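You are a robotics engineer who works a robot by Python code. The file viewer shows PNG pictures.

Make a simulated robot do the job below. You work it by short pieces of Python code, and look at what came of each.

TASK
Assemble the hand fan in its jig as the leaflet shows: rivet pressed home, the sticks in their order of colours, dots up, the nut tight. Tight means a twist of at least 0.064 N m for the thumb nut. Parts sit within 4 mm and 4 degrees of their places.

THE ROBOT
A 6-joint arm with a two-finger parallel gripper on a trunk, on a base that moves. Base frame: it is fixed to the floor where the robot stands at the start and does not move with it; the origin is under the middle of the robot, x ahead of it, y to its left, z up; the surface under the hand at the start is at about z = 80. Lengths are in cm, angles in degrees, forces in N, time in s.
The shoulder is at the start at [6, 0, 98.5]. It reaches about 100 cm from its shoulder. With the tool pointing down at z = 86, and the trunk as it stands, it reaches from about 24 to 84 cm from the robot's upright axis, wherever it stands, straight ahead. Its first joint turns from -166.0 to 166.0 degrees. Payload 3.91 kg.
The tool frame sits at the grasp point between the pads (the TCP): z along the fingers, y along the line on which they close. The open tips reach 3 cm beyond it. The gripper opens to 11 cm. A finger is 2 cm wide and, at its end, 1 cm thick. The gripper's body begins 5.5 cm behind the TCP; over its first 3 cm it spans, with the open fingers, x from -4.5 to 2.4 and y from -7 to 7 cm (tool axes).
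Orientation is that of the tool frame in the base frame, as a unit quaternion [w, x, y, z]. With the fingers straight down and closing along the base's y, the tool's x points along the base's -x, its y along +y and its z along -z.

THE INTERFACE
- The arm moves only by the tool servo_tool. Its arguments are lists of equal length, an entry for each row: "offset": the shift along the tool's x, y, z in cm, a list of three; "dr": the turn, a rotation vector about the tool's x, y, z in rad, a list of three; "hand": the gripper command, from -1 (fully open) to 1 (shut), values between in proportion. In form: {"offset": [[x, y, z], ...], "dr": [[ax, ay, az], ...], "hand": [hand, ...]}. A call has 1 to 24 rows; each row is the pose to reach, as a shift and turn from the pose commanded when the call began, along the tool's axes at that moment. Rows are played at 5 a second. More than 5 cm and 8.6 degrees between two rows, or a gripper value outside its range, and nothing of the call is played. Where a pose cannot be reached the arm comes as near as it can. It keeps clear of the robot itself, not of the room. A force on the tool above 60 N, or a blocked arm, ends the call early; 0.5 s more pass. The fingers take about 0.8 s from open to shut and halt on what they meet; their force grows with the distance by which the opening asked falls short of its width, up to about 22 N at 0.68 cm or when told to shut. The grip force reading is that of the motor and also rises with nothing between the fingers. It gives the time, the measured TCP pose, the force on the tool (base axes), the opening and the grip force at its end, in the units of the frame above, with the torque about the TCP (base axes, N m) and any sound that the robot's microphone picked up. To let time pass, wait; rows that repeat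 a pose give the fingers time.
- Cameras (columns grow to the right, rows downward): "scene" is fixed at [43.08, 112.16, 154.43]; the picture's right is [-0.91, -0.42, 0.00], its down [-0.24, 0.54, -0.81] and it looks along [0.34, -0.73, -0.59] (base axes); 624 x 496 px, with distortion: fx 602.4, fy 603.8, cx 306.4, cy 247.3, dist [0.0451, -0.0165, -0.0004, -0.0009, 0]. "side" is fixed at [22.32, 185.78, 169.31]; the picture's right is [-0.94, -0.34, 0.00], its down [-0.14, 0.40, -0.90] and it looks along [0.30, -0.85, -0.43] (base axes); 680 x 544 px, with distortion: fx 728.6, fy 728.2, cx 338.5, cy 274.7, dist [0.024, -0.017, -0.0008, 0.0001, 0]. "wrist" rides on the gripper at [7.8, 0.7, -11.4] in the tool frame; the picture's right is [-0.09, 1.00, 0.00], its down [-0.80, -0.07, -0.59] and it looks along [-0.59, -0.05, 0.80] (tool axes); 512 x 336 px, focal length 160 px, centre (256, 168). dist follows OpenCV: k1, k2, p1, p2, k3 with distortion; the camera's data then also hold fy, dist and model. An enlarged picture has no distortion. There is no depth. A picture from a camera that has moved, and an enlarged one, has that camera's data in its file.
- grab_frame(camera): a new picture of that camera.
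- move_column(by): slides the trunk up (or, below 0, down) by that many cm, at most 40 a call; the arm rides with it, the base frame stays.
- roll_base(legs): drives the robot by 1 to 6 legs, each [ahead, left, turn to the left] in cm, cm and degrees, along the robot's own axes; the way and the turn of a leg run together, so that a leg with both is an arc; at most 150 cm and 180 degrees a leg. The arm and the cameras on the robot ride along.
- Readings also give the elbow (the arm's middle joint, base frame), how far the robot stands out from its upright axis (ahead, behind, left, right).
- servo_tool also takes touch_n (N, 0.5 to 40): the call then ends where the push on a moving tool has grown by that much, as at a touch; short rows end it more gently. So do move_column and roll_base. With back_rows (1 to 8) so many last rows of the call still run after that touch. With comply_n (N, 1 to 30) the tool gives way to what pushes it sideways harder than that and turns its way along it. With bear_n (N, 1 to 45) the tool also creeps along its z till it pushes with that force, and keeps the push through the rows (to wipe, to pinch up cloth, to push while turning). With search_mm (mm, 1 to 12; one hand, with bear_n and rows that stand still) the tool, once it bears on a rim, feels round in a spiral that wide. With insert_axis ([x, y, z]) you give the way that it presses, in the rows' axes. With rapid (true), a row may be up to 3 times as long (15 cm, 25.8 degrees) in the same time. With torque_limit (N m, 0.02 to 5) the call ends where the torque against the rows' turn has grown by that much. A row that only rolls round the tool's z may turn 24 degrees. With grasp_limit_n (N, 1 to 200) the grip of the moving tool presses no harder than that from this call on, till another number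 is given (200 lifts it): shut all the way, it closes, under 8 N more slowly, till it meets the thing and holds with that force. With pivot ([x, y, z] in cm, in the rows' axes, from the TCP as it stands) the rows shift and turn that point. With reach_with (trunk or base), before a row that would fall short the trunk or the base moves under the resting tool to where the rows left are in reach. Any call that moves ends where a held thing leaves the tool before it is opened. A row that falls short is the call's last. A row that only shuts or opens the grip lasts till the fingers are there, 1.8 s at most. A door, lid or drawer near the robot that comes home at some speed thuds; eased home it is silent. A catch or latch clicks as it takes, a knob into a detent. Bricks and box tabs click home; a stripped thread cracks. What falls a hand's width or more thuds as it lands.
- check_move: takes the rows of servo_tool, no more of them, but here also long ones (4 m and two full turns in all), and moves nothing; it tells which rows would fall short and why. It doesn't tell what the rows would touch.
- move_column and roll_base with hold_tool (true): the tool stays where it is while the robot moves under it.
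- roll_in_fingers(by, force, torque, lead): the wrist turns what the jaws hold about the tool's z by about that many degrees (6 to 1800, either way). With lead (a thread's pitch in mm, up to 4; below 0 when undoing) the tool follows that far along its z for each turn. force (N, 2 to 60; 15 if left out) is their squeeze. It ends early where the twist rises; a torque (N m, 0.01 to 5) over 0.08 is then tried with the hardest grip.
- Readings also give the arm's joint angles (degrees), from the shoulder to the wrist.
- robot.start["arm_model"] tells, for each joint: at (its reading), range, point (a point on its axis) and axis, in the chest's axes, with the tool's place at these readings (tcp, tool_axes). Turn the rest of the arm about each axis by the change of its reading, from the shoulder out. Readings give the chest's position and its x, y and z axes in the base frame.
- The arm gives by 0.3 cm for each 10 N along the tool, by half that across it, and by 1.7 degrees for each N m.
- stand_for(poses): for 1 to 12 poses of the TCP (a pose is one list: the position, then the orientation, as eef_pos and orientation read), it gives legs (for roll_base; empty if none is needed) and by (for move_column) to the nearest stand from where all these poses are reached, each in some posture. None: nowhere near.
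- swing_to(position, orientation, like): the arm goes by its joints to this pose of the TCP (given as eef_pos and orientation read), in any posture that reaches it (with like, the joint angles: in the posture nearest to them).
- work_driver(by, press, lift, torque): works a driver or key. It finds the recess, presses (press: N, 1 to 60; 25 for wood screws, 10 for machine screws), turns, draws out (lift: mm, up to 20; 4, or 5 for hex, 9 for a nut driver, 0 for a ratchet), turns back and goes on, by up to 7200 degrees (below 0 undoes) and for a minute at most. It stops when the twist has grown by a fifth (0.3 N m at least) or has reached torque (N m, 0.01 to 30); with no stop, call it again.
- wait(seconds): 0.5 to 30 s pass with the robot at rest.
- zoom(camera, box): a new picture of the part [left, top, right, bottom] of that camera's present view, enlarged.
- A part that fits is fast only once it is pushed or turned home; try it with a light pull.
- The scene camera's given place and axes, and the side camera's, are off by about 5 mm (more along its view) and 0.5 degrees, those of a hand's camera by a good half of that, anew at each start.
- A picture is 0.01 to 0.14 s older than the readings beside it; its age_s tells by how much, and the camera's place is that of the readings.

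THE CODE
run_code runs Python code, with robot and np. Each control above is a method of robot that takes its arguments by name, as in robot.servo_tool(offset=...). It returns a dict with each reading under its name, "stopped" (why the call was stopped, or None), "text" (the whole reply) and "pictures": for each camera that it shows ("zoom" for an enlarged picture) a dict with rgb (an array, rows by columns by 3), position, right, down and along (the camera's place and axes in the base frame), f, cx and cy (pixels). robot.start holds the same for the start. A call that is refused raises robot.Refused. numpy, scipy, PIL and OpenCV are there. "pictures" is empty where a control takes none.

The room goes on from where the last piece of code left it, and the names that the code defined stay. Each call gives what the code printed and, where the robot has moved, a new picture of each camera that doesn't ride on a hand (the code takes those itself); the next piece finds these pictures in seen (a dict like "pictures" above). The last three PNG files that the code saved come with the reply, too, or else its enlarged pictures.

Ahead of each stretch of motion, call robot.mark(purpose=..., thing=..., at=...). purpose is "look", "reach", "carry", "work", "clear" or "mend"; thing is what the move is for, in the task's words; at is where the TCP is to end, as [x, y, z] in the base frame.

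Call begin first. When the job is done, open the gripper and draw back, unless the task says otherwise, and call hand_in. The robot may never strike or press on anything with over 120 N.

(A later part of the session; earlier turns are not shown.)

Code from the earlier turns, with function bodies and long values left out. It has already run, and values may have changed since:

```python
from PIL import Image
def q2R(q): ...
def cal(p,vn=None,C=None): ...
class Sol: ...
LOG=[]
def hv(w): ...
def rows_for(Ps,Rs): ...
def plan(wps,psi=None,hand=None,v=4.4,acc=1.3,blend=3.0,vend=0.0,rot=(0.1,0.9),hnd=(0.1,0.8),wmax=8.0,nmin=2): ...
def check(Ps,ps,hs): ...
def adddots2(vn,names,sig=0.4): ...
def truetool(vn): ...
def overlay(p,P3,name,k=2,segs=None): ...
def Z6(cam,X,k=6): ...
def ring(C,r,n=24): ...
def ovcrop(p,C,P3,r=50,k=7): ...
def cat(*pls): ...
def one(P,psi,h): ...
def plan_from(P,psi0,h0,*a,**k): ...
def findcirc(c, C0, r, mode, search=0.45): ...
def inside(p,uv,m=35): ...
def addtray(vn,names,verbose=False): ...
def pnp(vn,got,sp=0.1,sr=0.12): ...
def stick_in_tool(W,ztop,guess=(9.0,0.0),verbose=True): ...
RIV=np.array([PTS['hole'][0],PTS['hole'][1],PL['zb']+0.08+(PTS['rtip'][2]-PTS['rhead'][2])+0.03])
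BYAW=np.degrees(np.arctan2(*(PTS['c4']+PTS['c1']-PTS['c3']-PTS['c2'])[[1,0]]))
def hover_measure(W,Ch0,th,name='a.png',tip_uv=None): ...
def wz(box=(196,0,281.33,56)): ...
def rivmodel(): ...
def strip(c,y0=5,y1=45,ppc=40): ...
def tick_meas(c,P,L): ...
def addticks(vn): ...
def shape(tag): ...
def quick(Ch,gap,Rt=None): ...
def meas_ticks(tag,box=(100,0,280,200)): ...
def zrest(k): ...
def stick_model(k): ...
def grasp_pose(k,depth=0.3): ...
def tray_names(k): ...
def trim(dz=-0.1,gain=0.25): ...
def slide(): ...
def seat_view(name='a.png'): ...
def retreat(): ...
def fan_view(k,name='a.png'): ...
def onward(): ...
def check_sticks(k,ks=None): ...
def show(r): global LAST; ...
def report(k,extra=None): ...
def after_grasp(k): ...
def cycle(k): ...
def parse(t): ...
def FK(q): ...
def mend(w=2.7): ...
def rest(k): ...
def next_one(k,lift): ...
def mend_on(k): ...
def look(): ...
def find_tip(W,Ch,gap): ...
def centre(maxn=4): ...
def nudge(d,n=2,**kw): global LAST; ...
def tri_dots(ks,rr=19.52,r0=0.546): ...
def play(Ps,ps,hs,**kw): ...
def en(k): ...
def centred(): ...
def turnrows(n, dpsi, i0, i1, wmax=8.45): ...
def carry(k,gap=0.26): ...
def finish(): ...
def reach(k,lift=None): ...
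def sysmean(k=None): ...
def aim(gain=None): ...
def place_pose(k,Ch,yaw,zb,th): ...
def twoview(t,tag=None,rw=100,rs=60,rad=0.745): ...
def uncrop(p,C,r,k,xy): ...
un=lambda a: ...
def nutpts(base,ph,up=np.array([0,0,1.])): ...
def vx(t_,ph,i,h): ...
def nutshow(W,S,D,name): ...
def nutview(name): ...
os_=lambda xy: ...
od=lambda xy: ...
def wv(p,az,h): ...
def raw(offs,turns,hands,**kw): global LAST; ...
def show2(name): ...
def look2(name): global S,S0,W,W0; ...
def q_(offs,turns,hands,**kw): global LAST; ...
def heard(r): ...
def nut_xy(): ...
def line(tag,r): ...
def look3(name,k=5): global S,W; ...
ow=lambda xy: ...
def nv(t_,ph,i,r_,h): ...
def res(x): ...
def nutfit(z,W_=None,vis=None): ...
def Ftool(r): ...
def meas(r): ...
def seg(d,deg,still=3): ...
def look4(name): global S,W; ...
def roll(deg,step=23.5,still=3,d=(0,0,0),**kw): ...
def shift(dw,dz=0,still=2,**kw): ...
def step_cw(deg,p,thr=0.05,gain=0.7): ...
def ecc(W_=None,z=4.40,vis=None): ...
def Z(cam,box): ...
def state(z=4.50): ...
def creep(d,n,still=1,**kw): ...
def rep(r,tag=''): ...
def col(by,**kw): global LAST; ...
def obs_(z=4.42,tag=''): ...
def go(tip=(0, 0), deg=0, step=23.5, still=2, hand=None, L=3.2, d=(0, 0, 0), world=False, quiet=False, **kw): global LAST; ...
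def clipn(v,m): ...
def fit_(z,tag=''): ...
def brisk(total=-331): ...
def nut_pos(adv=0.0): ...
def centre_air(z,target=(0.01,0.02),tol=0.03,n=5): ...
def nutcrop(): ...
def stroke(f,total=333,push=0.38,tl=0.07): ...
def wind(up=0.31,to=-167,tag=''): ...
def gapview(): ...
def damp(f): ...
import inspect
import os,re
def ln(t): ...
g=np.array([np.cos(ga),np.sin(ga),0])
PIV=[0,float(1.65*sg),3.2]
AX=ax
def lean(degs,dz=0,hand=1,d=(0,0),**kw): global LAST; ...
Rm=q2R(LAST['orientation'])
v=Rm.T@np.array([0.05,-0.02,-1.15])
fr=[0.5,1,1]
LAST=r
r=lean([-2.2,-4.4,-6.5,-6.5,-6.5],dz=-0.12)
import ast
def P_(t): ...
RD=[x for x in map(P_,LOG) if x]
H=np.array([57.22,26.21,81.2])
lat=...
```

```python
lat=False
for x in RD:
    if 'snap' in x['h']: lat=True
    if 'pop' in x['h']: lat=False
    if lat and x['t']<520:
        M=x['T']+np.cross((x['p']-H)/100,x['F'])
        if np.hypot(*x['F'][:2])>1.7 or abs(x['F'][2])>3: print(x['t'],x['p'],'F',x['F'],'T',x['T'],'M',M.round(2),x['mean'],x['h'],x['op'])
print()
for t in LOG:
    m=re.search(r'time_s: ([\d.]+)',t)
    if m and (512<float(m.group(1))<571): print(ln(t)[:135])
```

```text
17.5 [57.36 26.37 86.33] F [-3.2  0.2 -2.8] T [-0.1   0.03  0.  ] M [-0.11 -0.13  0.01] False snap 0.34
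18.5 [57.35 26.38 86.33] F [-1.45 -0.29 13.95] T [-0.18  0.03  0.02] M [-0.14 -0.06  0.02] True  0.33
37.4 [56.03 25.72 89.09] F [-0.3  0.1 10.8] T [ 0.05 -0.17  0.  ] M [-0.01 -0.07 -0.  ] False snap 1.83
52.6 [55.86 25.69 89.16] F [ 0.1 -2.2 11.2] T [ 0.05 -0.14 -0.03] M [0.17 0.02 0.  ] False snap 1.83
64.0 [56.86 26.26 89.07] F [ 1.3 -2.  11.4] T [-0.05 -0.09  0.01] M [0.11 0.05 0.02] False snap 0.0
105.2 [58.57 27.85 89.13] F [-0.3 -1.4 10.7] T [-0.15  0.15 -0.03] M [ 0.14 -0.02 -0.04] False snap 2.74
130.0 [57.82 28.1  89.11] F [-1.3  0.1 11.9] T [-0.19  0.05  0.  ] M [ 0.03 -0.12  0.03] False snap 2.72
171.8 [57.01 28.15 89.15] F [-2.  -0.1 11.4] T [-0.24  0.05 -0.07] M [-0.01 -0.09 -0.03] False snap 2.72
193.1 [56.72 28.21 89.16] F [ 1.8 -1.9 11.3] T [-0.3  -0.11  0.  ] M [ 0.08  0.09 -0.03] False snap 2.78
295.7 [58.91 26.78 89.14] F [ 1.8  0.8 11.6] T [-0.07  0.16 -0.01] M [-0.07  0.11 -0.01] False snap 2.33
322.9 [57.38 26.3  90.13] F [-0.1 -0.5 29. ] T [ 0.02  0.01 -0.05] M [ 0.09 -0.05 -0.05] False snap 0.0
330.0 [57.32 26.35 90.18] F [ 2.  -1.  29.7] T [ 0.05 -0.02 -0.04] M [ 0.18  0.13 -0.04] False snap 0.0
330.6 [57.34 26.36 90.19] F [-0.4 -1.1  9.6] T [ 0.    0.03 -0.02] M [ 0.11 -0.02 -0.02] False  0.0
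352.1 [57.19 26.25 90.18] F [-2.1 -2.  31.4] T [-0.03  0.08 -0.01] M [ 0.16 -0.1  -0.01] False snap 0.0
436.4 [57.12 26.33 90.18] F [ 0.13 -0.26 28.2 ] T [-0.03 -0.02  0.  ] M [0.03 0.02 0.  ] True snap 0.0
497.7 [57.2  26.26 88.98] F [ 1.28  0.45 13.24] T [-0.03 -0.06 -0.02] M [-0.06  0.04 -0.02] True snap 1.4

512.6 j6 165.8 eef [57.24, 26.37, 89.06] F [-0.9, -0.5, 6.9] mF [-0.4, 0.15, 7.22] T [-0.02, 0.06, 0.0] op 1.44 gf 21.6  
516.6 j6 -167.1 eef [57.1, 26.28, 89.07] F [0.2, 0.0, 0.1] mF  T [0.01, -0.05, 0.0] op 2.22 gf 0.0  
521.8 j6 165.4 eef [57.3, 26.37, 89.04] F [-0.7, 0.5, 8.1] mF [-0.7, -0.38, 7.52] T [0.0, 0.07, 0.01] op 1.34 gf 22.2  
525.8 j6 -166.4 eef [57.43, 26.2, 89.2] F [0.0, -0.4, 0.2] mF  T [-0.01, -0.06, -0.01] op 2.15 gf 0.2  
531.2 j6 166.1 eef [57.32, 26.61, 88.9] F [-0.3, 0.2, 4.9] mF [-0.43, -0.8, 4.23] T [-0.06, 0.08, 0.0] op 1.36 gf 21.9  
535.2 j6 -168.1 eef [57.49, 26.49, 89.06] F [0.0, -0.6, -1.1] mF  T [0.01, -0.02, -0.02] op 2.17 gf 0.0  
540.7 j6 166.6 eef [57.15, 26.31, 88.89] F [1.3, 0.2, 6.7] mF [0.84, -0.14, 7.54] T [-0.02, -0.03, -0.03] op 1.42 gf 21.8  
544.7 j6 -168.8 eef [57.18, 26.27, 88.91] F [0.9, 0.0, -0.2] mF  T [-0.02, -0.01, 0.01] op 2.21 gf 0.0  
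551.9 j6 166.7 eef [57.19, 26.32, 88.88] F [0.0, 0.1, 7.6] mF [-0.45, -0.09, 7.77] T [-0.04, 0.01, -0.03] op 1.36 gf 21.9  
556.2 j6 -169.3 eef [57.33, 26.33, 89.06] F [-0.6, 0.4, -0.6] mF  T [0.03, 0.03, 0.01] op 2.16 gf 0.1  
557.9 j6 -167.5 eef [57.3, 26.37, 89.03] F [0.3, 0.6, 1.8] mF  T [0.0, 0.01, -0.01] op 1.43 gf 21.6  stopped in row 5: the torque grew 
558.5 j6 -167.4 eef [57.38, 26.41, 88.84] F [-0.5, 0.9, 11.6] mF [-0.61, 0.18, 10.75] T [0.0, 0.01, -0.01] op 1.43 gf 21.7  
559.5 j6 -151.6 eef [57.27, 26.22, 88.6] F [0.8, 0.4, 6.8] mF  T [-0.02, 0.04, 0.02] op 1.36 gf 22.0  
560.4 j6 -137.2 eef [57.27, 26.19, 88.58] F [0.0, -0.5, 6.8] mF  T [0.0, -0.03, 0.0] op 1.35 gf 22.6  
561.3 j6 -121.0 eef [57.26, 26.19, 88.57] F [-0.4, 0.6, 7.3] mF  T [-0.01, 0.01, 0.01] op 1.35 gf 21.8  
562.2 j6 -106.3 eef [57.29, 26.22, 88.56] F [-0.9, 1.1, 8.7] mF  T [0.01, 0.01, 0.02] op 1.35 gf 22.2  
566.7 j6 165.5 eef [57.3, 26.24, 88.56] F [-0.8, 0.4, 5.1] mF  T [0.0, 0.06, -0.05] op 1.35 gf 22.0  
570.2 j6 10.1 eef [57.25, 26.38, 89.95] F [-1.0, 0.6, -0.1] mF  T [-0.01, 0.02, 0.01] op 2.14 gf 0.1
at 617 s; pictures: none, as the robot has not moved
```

```python
for t in LOG:
    m=re.search(r'time_s: ([\d.]+)',t)
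    if m and (262<float(m.group(1))<298): print(ln(t)[:135], re.search(r'orientation: (.*)',t).group(1))
print(BYAW,g)
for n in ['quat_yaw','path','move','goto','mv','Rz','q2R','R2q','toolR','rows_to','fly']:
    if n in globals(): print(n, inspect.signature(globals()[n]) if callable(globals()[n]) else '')
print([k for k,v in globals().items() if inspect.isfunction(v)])
Ms,Md=tri_dots(range(1,15))
Image.fromarray(Ms['rgb']).resize((1350,1440)).save('a.png')
```

```text
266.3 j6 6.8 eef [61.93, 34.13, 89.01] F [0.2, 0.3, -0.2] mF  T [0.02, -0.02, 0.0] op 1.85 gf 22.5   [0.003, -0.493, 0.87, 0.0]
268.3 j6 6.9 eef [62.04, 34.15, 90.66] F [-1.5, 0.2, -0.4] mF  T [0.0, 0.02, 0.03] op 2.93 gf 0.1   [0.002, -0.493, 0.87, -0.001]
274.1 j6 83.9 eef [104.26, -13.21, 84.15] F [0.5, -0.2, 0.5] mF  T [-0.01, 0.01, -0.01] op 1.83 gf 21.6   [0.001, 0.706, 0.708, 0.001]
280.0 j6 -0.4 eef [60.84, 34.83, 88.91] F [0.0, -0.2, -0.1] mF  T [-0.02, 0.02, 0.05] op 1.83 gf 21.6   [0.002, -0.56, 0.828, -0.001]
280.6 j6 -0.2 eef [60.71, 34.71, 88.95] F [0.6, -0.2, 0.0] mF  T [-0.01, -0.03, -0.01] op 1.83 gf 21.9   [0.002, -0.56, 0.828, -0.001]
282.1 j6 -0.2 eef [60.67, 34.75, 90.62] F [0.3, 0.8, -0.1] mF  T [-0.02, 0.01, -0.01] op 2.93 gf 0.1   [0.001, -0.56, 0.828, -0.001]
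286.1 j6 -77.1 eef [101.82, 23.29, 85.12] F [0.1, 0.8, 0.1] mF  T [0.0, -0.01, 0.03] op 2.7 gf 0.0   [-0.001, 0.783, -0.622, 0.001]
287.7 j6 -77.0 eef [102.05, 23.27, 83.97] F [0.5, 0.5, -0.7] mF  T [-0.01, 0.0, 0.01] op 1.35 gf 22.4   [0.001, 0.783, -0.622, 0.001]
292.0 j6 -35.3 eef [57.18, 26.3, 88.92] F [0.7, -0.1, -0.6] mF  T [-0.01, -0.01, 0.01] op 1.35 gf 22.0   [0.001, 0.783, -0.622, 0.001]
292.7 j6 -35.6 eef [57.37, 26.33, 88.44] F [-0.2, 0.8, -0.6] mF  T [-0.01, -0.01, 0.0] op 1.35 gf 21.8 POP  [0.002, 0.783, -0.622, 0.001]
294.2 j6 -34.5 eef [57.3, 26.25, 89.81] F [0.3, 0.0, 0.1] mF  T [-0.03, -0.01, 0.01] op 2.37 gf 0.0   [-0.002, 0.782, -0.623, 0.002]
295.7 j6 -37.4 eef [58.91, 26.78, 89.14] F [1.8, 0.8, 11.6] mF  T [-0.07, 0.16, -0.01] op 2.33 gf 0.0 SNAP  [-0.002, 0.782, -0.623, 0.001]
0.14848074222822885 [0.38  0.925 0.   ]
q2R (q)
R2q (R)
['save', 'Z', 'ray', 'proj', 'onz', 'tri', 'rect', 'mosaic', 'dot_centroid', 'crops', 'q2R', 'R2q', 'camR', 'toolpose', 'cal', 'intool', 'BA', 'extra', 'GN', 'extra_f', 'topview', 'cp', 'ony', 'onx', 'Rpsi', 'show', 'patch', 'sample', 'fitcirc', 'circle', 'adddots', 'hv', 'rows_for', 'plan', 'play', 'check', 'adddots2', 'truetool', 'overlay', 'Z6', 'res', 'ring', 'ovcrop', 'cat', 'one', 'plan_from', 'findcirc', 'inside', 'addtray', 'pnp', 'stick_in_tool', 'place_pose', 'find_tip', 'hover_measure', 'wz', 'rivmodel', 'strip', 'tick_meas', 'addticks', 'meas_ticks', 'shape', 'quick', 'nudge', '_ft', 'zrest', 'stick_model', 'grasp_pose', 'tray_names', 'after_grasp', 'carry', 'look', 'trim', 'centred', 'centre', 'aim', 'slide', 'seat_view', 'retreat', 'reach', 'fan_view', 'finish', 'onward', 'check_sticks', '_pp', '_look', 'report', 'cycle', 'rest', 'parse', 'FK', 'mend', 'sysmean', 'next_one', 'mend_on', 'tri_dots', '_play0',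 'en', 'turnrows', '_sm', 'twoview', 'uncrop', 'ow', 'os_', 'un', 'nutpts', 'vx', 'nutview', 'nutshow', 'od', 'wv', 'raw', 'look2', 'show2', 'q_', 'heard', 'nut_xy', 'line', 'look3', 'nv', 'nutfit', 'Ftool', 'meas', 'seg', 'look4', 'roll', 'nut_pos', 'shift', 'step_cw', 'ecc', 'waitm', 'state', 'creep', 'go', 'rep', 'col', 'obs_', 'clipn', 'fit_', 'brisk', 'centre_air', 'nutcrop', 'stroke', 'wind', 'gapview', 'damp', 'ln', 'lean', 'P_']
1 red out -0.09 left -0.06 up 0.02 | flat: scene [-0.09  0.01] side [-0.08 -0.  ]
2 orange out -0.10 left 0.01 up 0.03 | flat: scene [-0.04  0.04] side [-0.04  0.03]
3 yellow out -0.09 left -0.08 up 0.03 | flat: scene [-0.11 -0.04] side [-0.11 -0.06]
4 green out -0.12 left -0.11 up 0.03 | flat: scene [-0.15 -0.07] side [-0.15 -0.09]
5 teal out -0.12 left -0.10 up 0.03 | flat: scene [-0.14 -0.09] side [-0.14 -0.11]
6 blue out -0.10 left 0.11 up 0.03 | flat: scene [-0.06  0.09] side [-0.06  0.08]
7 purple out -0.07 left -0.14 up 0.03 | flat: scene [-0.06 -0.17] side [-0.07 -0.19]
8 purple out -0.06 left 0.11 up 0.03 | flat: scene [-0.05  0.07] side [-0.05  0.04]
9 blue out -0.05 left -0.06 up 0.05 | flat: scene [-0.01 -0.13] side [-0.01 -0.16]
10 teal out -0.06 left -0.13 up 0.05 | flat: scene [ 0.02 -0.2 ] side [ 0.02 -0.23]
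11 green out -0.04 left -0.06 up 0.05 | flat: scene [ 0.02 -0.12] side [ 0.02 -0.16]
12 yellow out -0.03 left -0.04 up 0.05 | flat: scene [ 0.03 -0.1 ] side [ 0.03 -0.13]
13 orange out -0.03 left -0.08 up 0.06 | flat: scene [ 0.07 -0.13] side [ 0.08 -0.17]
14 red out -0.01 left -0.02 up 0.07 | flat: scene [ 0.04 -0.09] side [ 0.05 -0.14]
at 617 s; pictures: a.png
```

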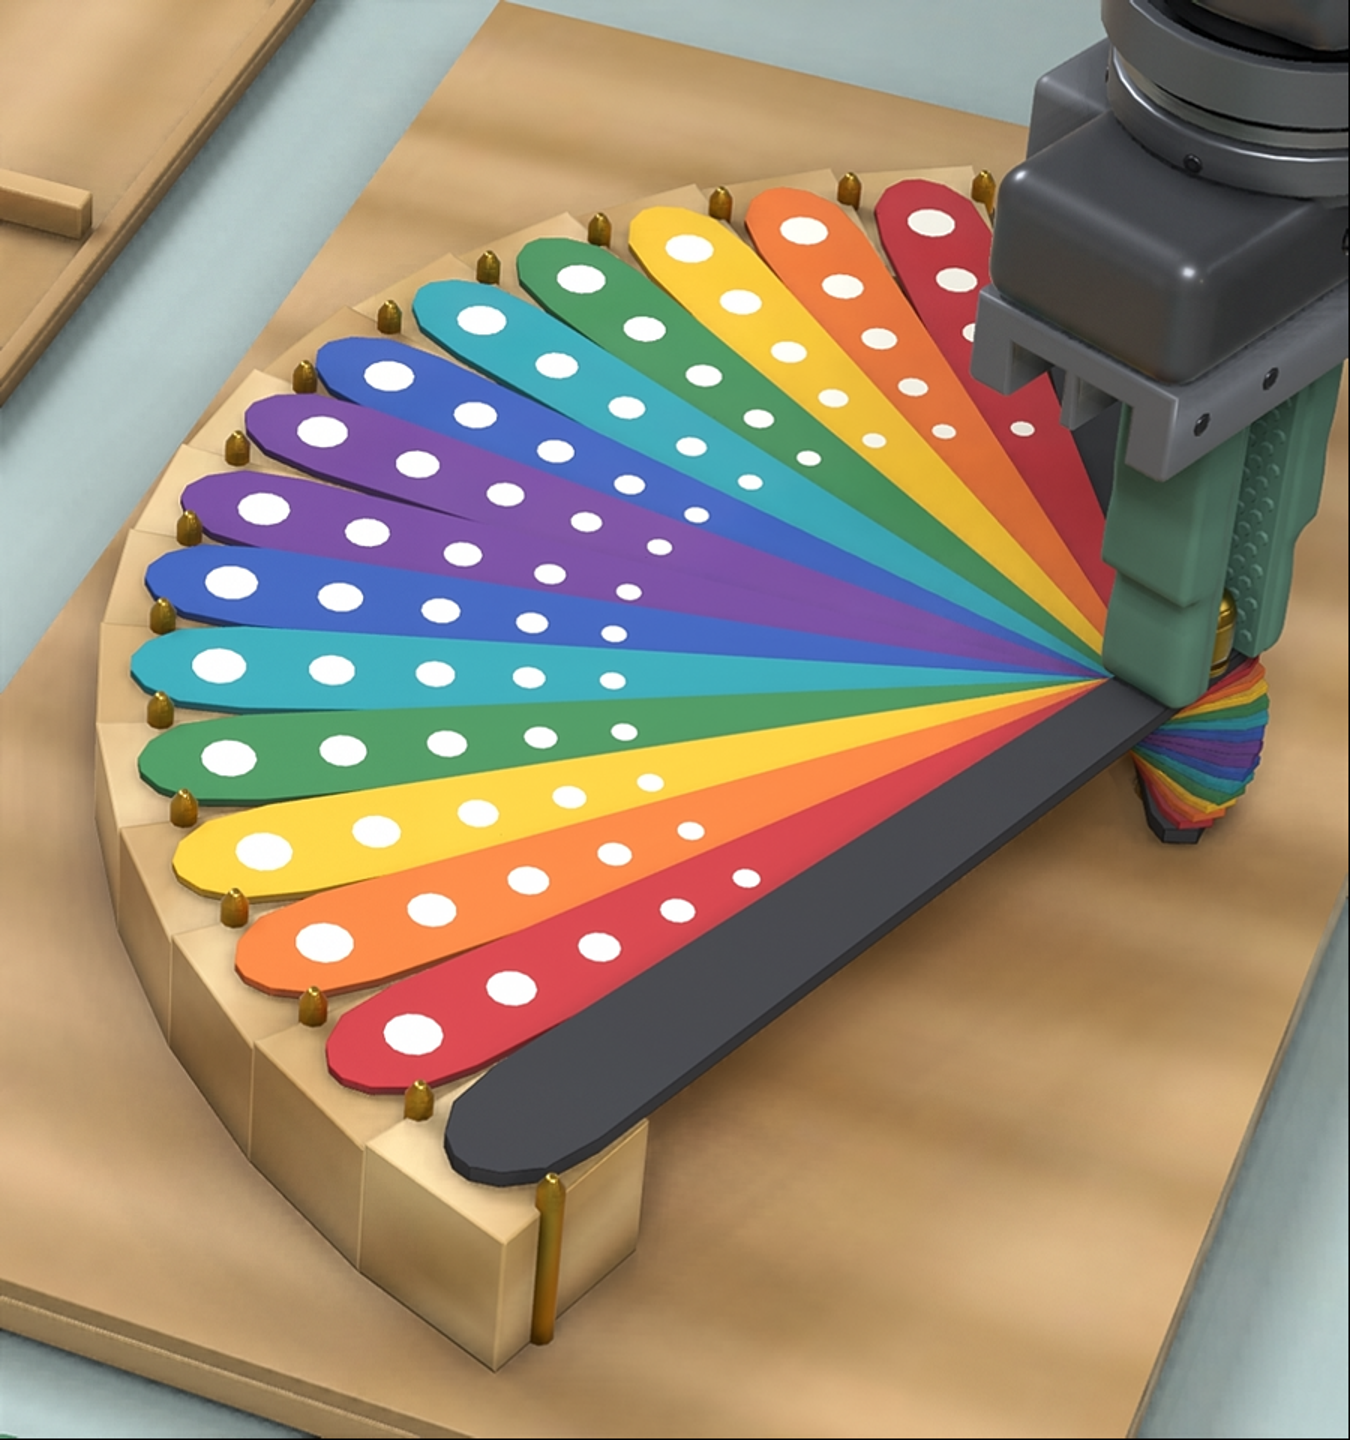

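```python
robot.mark(purpose='mend',thing='thumb nut',at=[57.3,26.35,89.95])
tn=[0,0,0,0,6,28,50,70,76,76,76]
offs=[[0,0,-0.15]]*2+[[0,0,-0.9],[0,0,-1.9]]+[[0,0,-2.0]]*7
r=q_(offs,tn,[hv(2.1)]*len(tn)); rep(r,'up')
f=fit_(r['eef_pos'][2]-85.40); print(nut_pos(0.28))
look4('l4')
```

```text
t 619.4 up j6 165.2 F [0.01, -0.42, -0.13] T [0.02, 0.0, -0.03] tilt [-0.17 -0.15] eef [57.17, 26.34, 90.01] open 2.08 ['snap'] 
    fit [-0.027  0.024  8.667  0.142] 
[ 0.028 -0.07 ]
at 619 s; pictures: scene, side, l4.png
```

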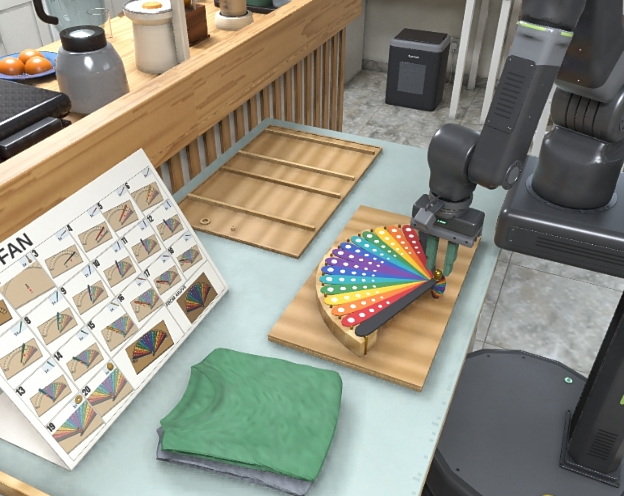

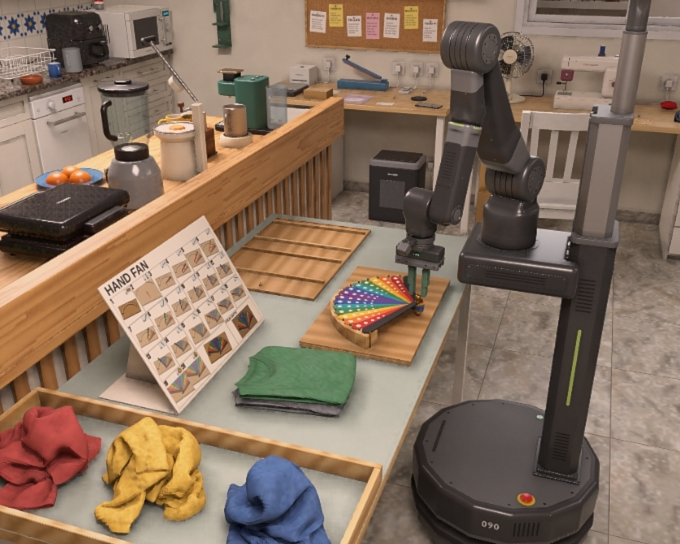

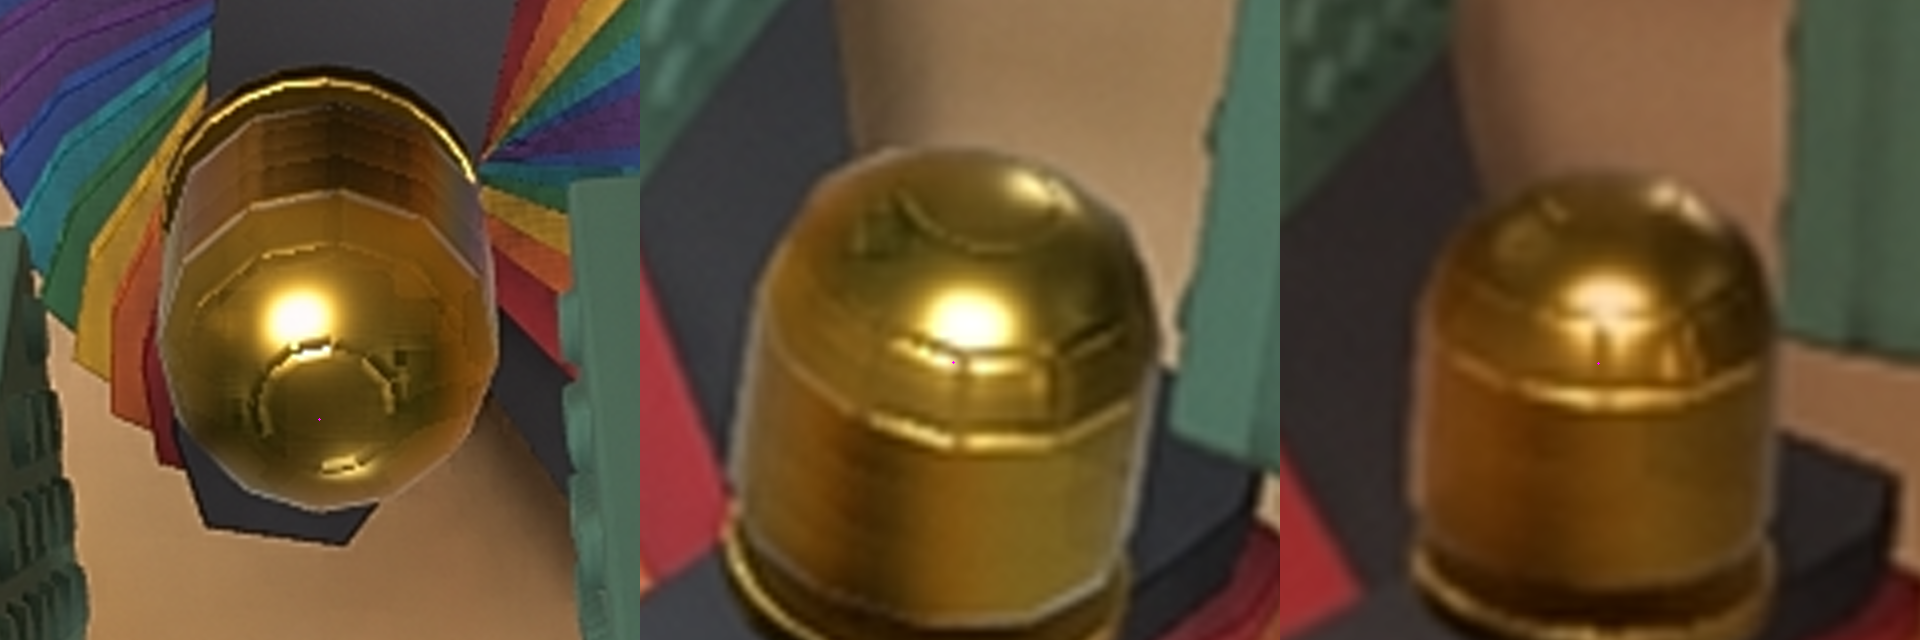

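```python
print([l for l in LAST['text'].split('\n') if 'heard' in l or 'stopped' in l])
zs=[0.8,2.5,5.5,9,12,14,15,15]
offs=[[0,0,-z_] for z_ in zs]; hands=[hv(2.1),hv(2.1),hv(5),-1,-1,-1,-1,-1]
c=robot.check_move(offset=offs,dr=[[0,0,0]]*len(zs),hand=hands); print(c['text'])
if 'short' not in c['text'] or 'no row' in c['text'].lower() or 'none' in c['text'].lower():
    robot.mark(purpose='clear',thing='hand fan',at=[57.2,26.3,105.0])
    r=q_(offs,[0]*len(zs),hands); rep(r,'clear')
    look4('l4')
```

```text
['heard: snap']
every row is in reach
t 621.4 clear j6 165.5 F [-0.5, 0.6, 0.1] T [0.0, 0.02, 0.0] tilt [-0.09 -0.07] eef [57.26, 26.42, 104.75] open 10.99 []
at 621 s; pictures: scene, side, l4.png
```

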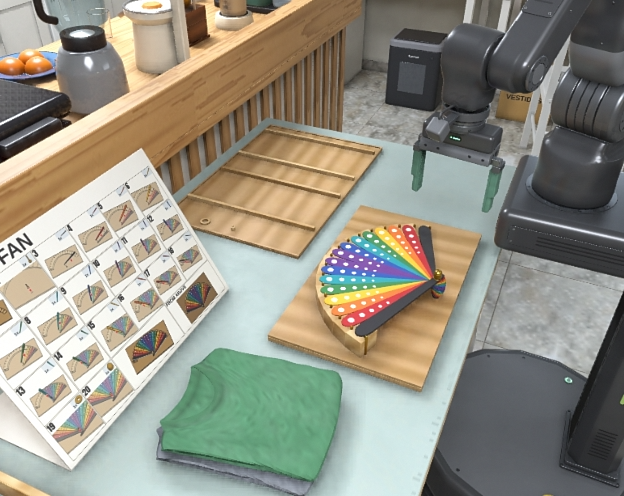

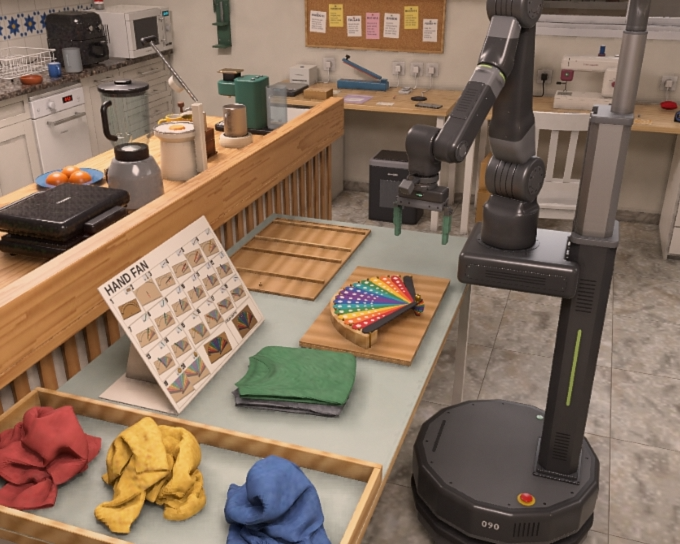

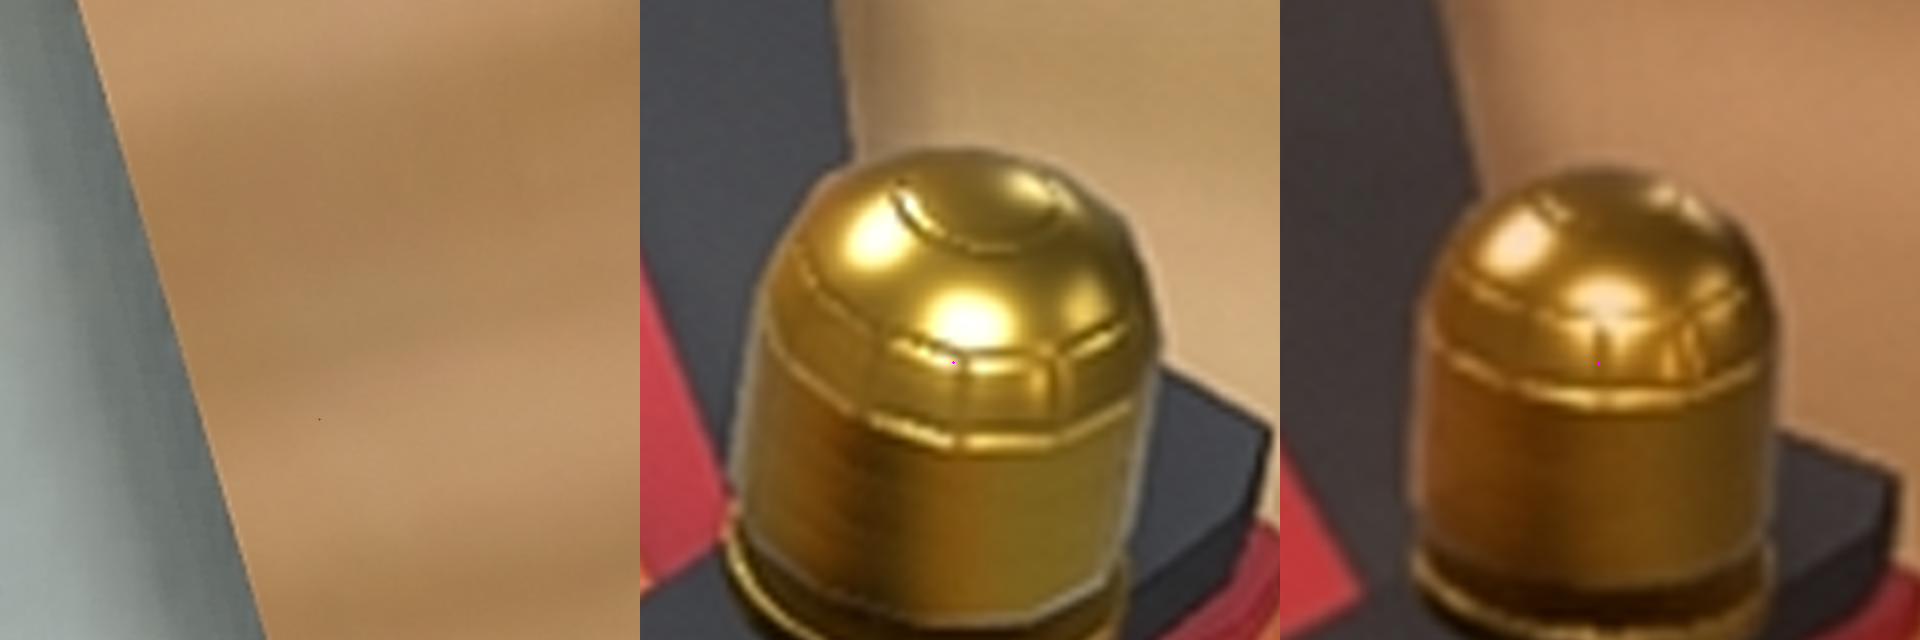

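```python
Ms,Md=tri_dots(range(1,15))
a=np.array(Image.fromarray(Ms['rgb']).resize((1012,1080)))
z=robot.zoom(camera='scene',box=[115,265,228,385])['pictures']['zoom']; b=np.array(Image.fromarray(z['rgb']).resize((900,717)))
b=np.vstack([b,np.zeros((1080-717,900,3),np.uint8)])
Image.fromarray(np.hstack([a,b])).save('a.png')
S=cal(Z6('scene',RIV+[0,0,-2])); D=cal(Z6('side',RIV+[0,0,-2]))
Image.fromarray(np.hstack([ovcrop(S,RIV+[0,0,-2],[RIV],r=110,k=4),ovcrop(D,RIV+[0,0,-2],[RIV],r=88,k=5)])).save('b.png')
s0=robot.start['pictures']; n1=robot.grab_frame(camera='scene')['pictures']['scene']['rgb']; n2=robot.grab_frame(camera='side')['pictures']['side']['rgb']
top=np.hstack([s0['scene']['rgb'],n1]); bot=np.hstack([s0['side']['rgb'],n2]); top=np.pad(top,((0,0),(0,bot.shape[1]-top.shape[1]),(0,0)))
Image.fromarray(np.vstack([top,bot])).save('c.png')
```

```text
1 red out -0.04 left -0.05 up 0.02 | flat: scene [-0.05 -0.02] side [-0.05 -0.03]
2 orange out -0.04 left 0.01 up 0.02 | flat: scene [-0.01  0.01] side [-0.  0.]
3 yellow out -0.03 left -0.09 up 0.02 | flat: scene [-0.07 -0.08] side [-0.07 -0.1 ]
4 green out -0.06 left -0.13 up 0.02 | flat: scene [-0.11 -0.11] side [-0.11 -0.12]
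5 teal out -0.07 left -0.12 up 0.03 | flat: scene [-0.1  -0.12] side [-0.1  -0.14]
6 blue out -0.06 left 0.09 up 0.03 | flat: scene [-0.02  0.06] side [-0.02  0.04]
7 purple out -0.03 left -0.16 up 0.03 | flat: scene [-0.02 -0.19] side [-0.03 -0.22]
8 purple out -0.02 left 0.09 up 0.03 | flat: scene [-0.01  0.05] side [-0.01  0.03]
9 blue out -0.02 left -0.09 up 0.05 | flat: scene [ 0.03 -0.14] side [ 0.03 -0.17]
10 teal out -0.04 left -0.14 up 0.04 | flat: scene [ 0.04 -0.19] side [ 0.04 -0.22]
11 green out -0.03 left -0.06 up 0.04 | flat: scene [ 0.03 -0.11] side [ 0.03 -0.14]
12 yellow out -0.02 left -0.03 up 0.05 | flat: scene [ 0.03 -0.09] side [ 0.03 -0.13]
13 orange out -0.03 left -0.07 up 0.07 | flat: scene [ 0.07 -0.14] side [ 0.07 -0.18]
14 red out -0.02 left -0.01 up 0.07 | flat: scene [ 0.02 -0.1 ] side [ 0.03 -0.15]
at 621 s; pictures: a.png, b.png, c.png
```

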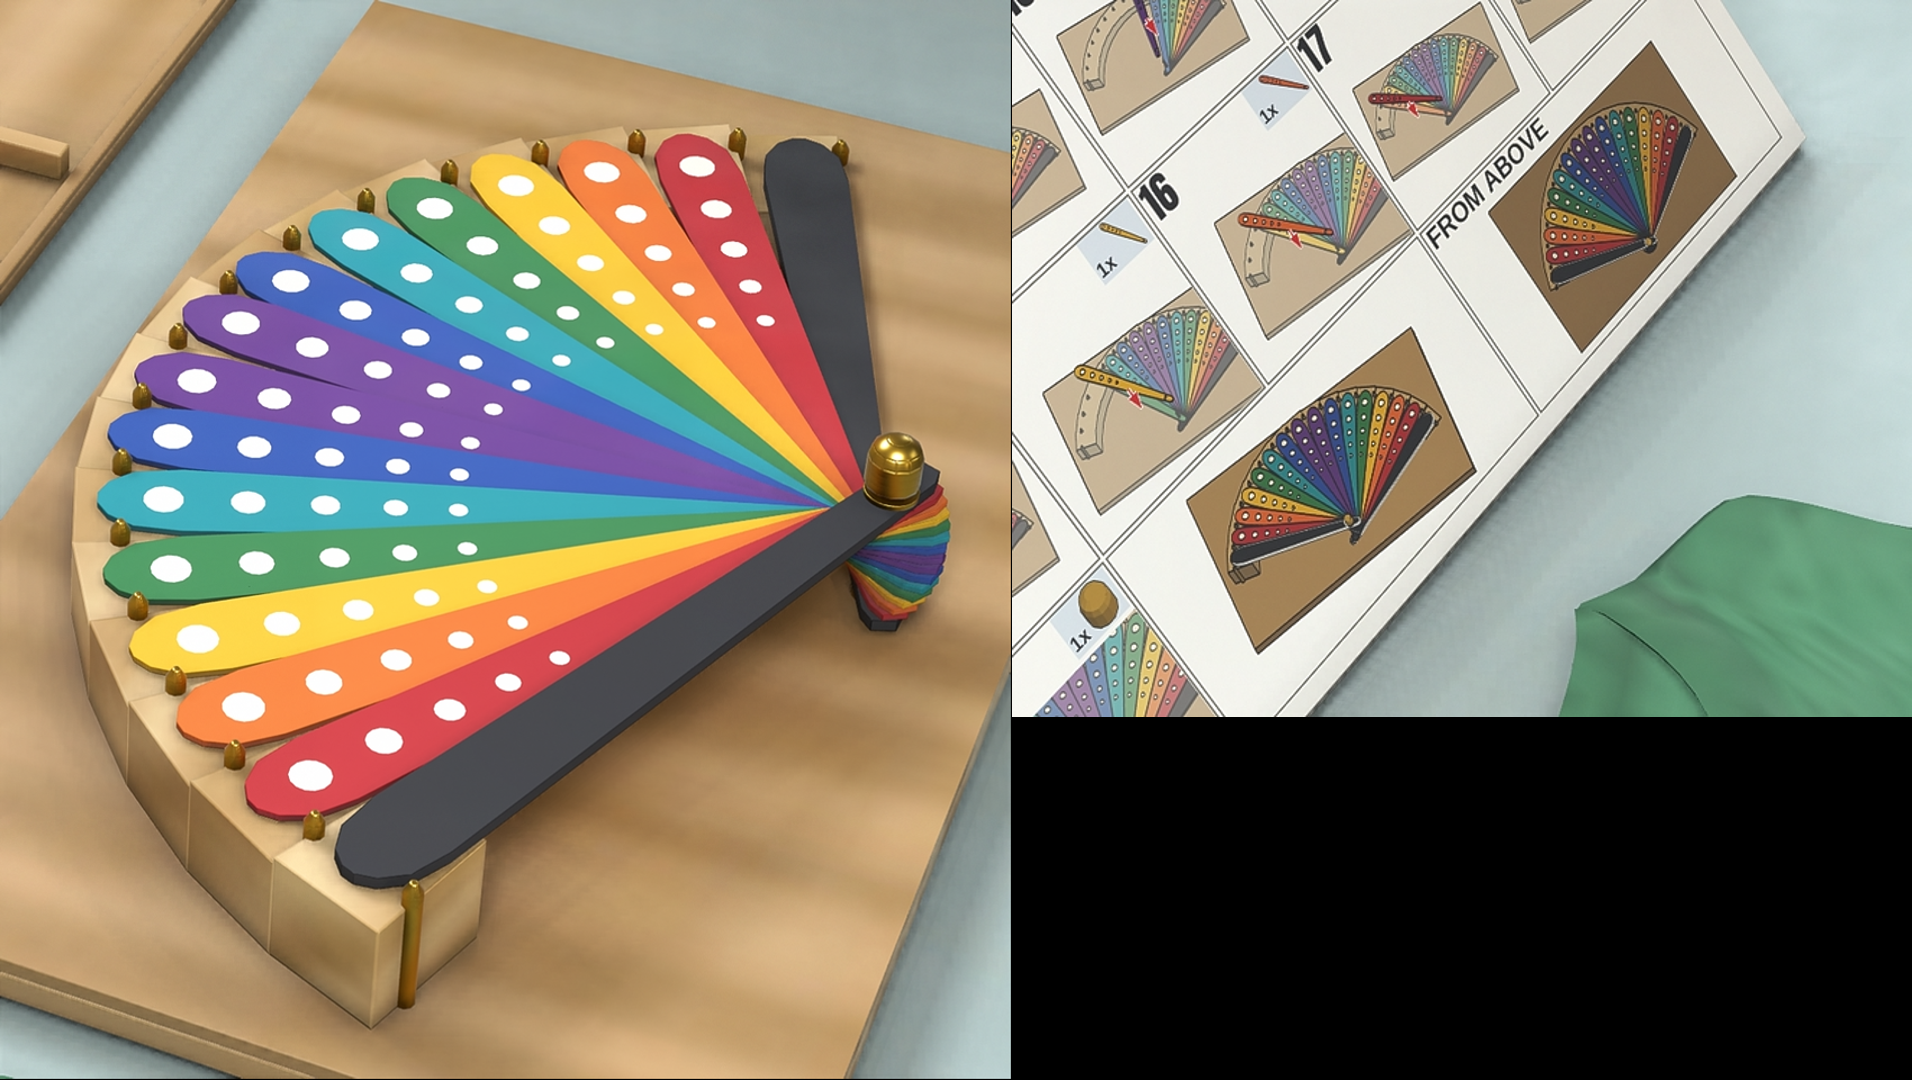

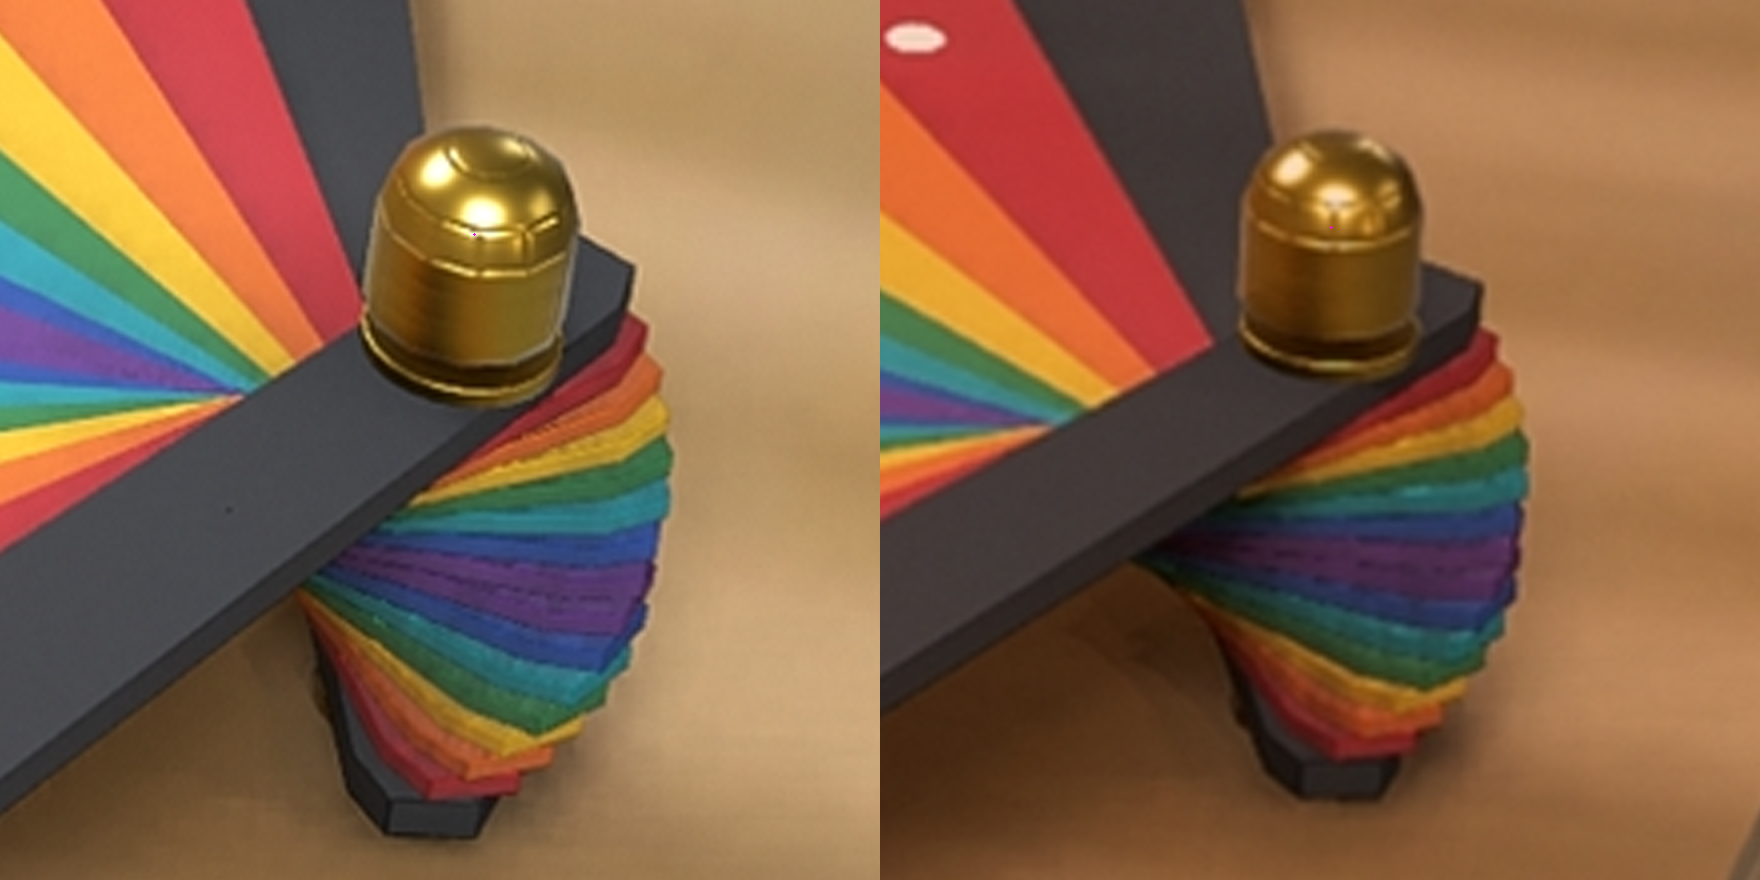

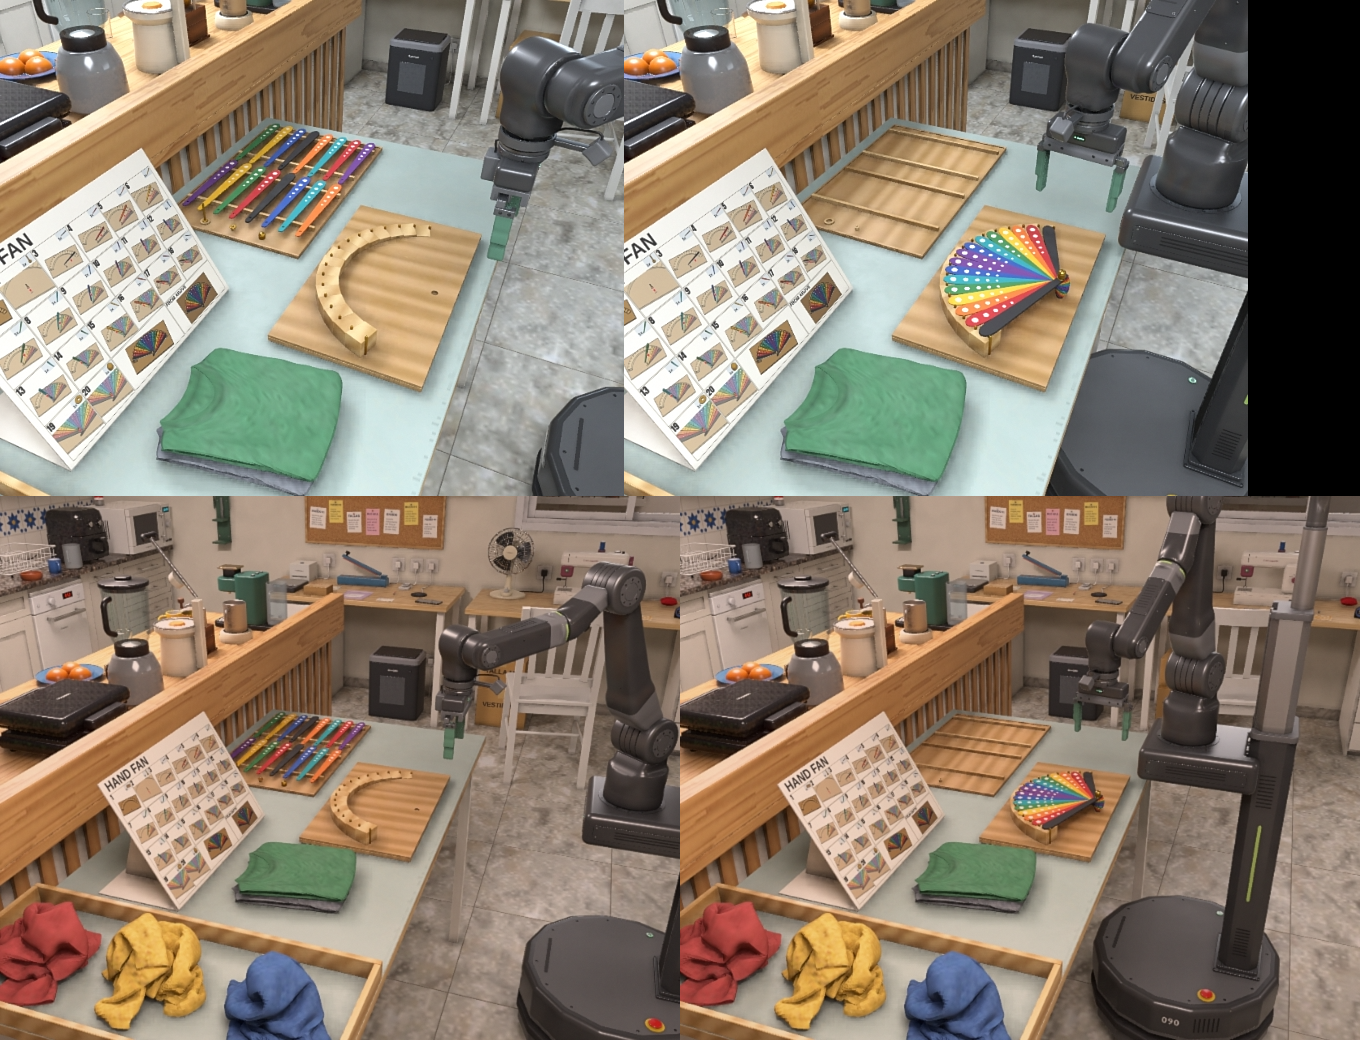

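Request:
hand_in()

```text
Handed in.
```

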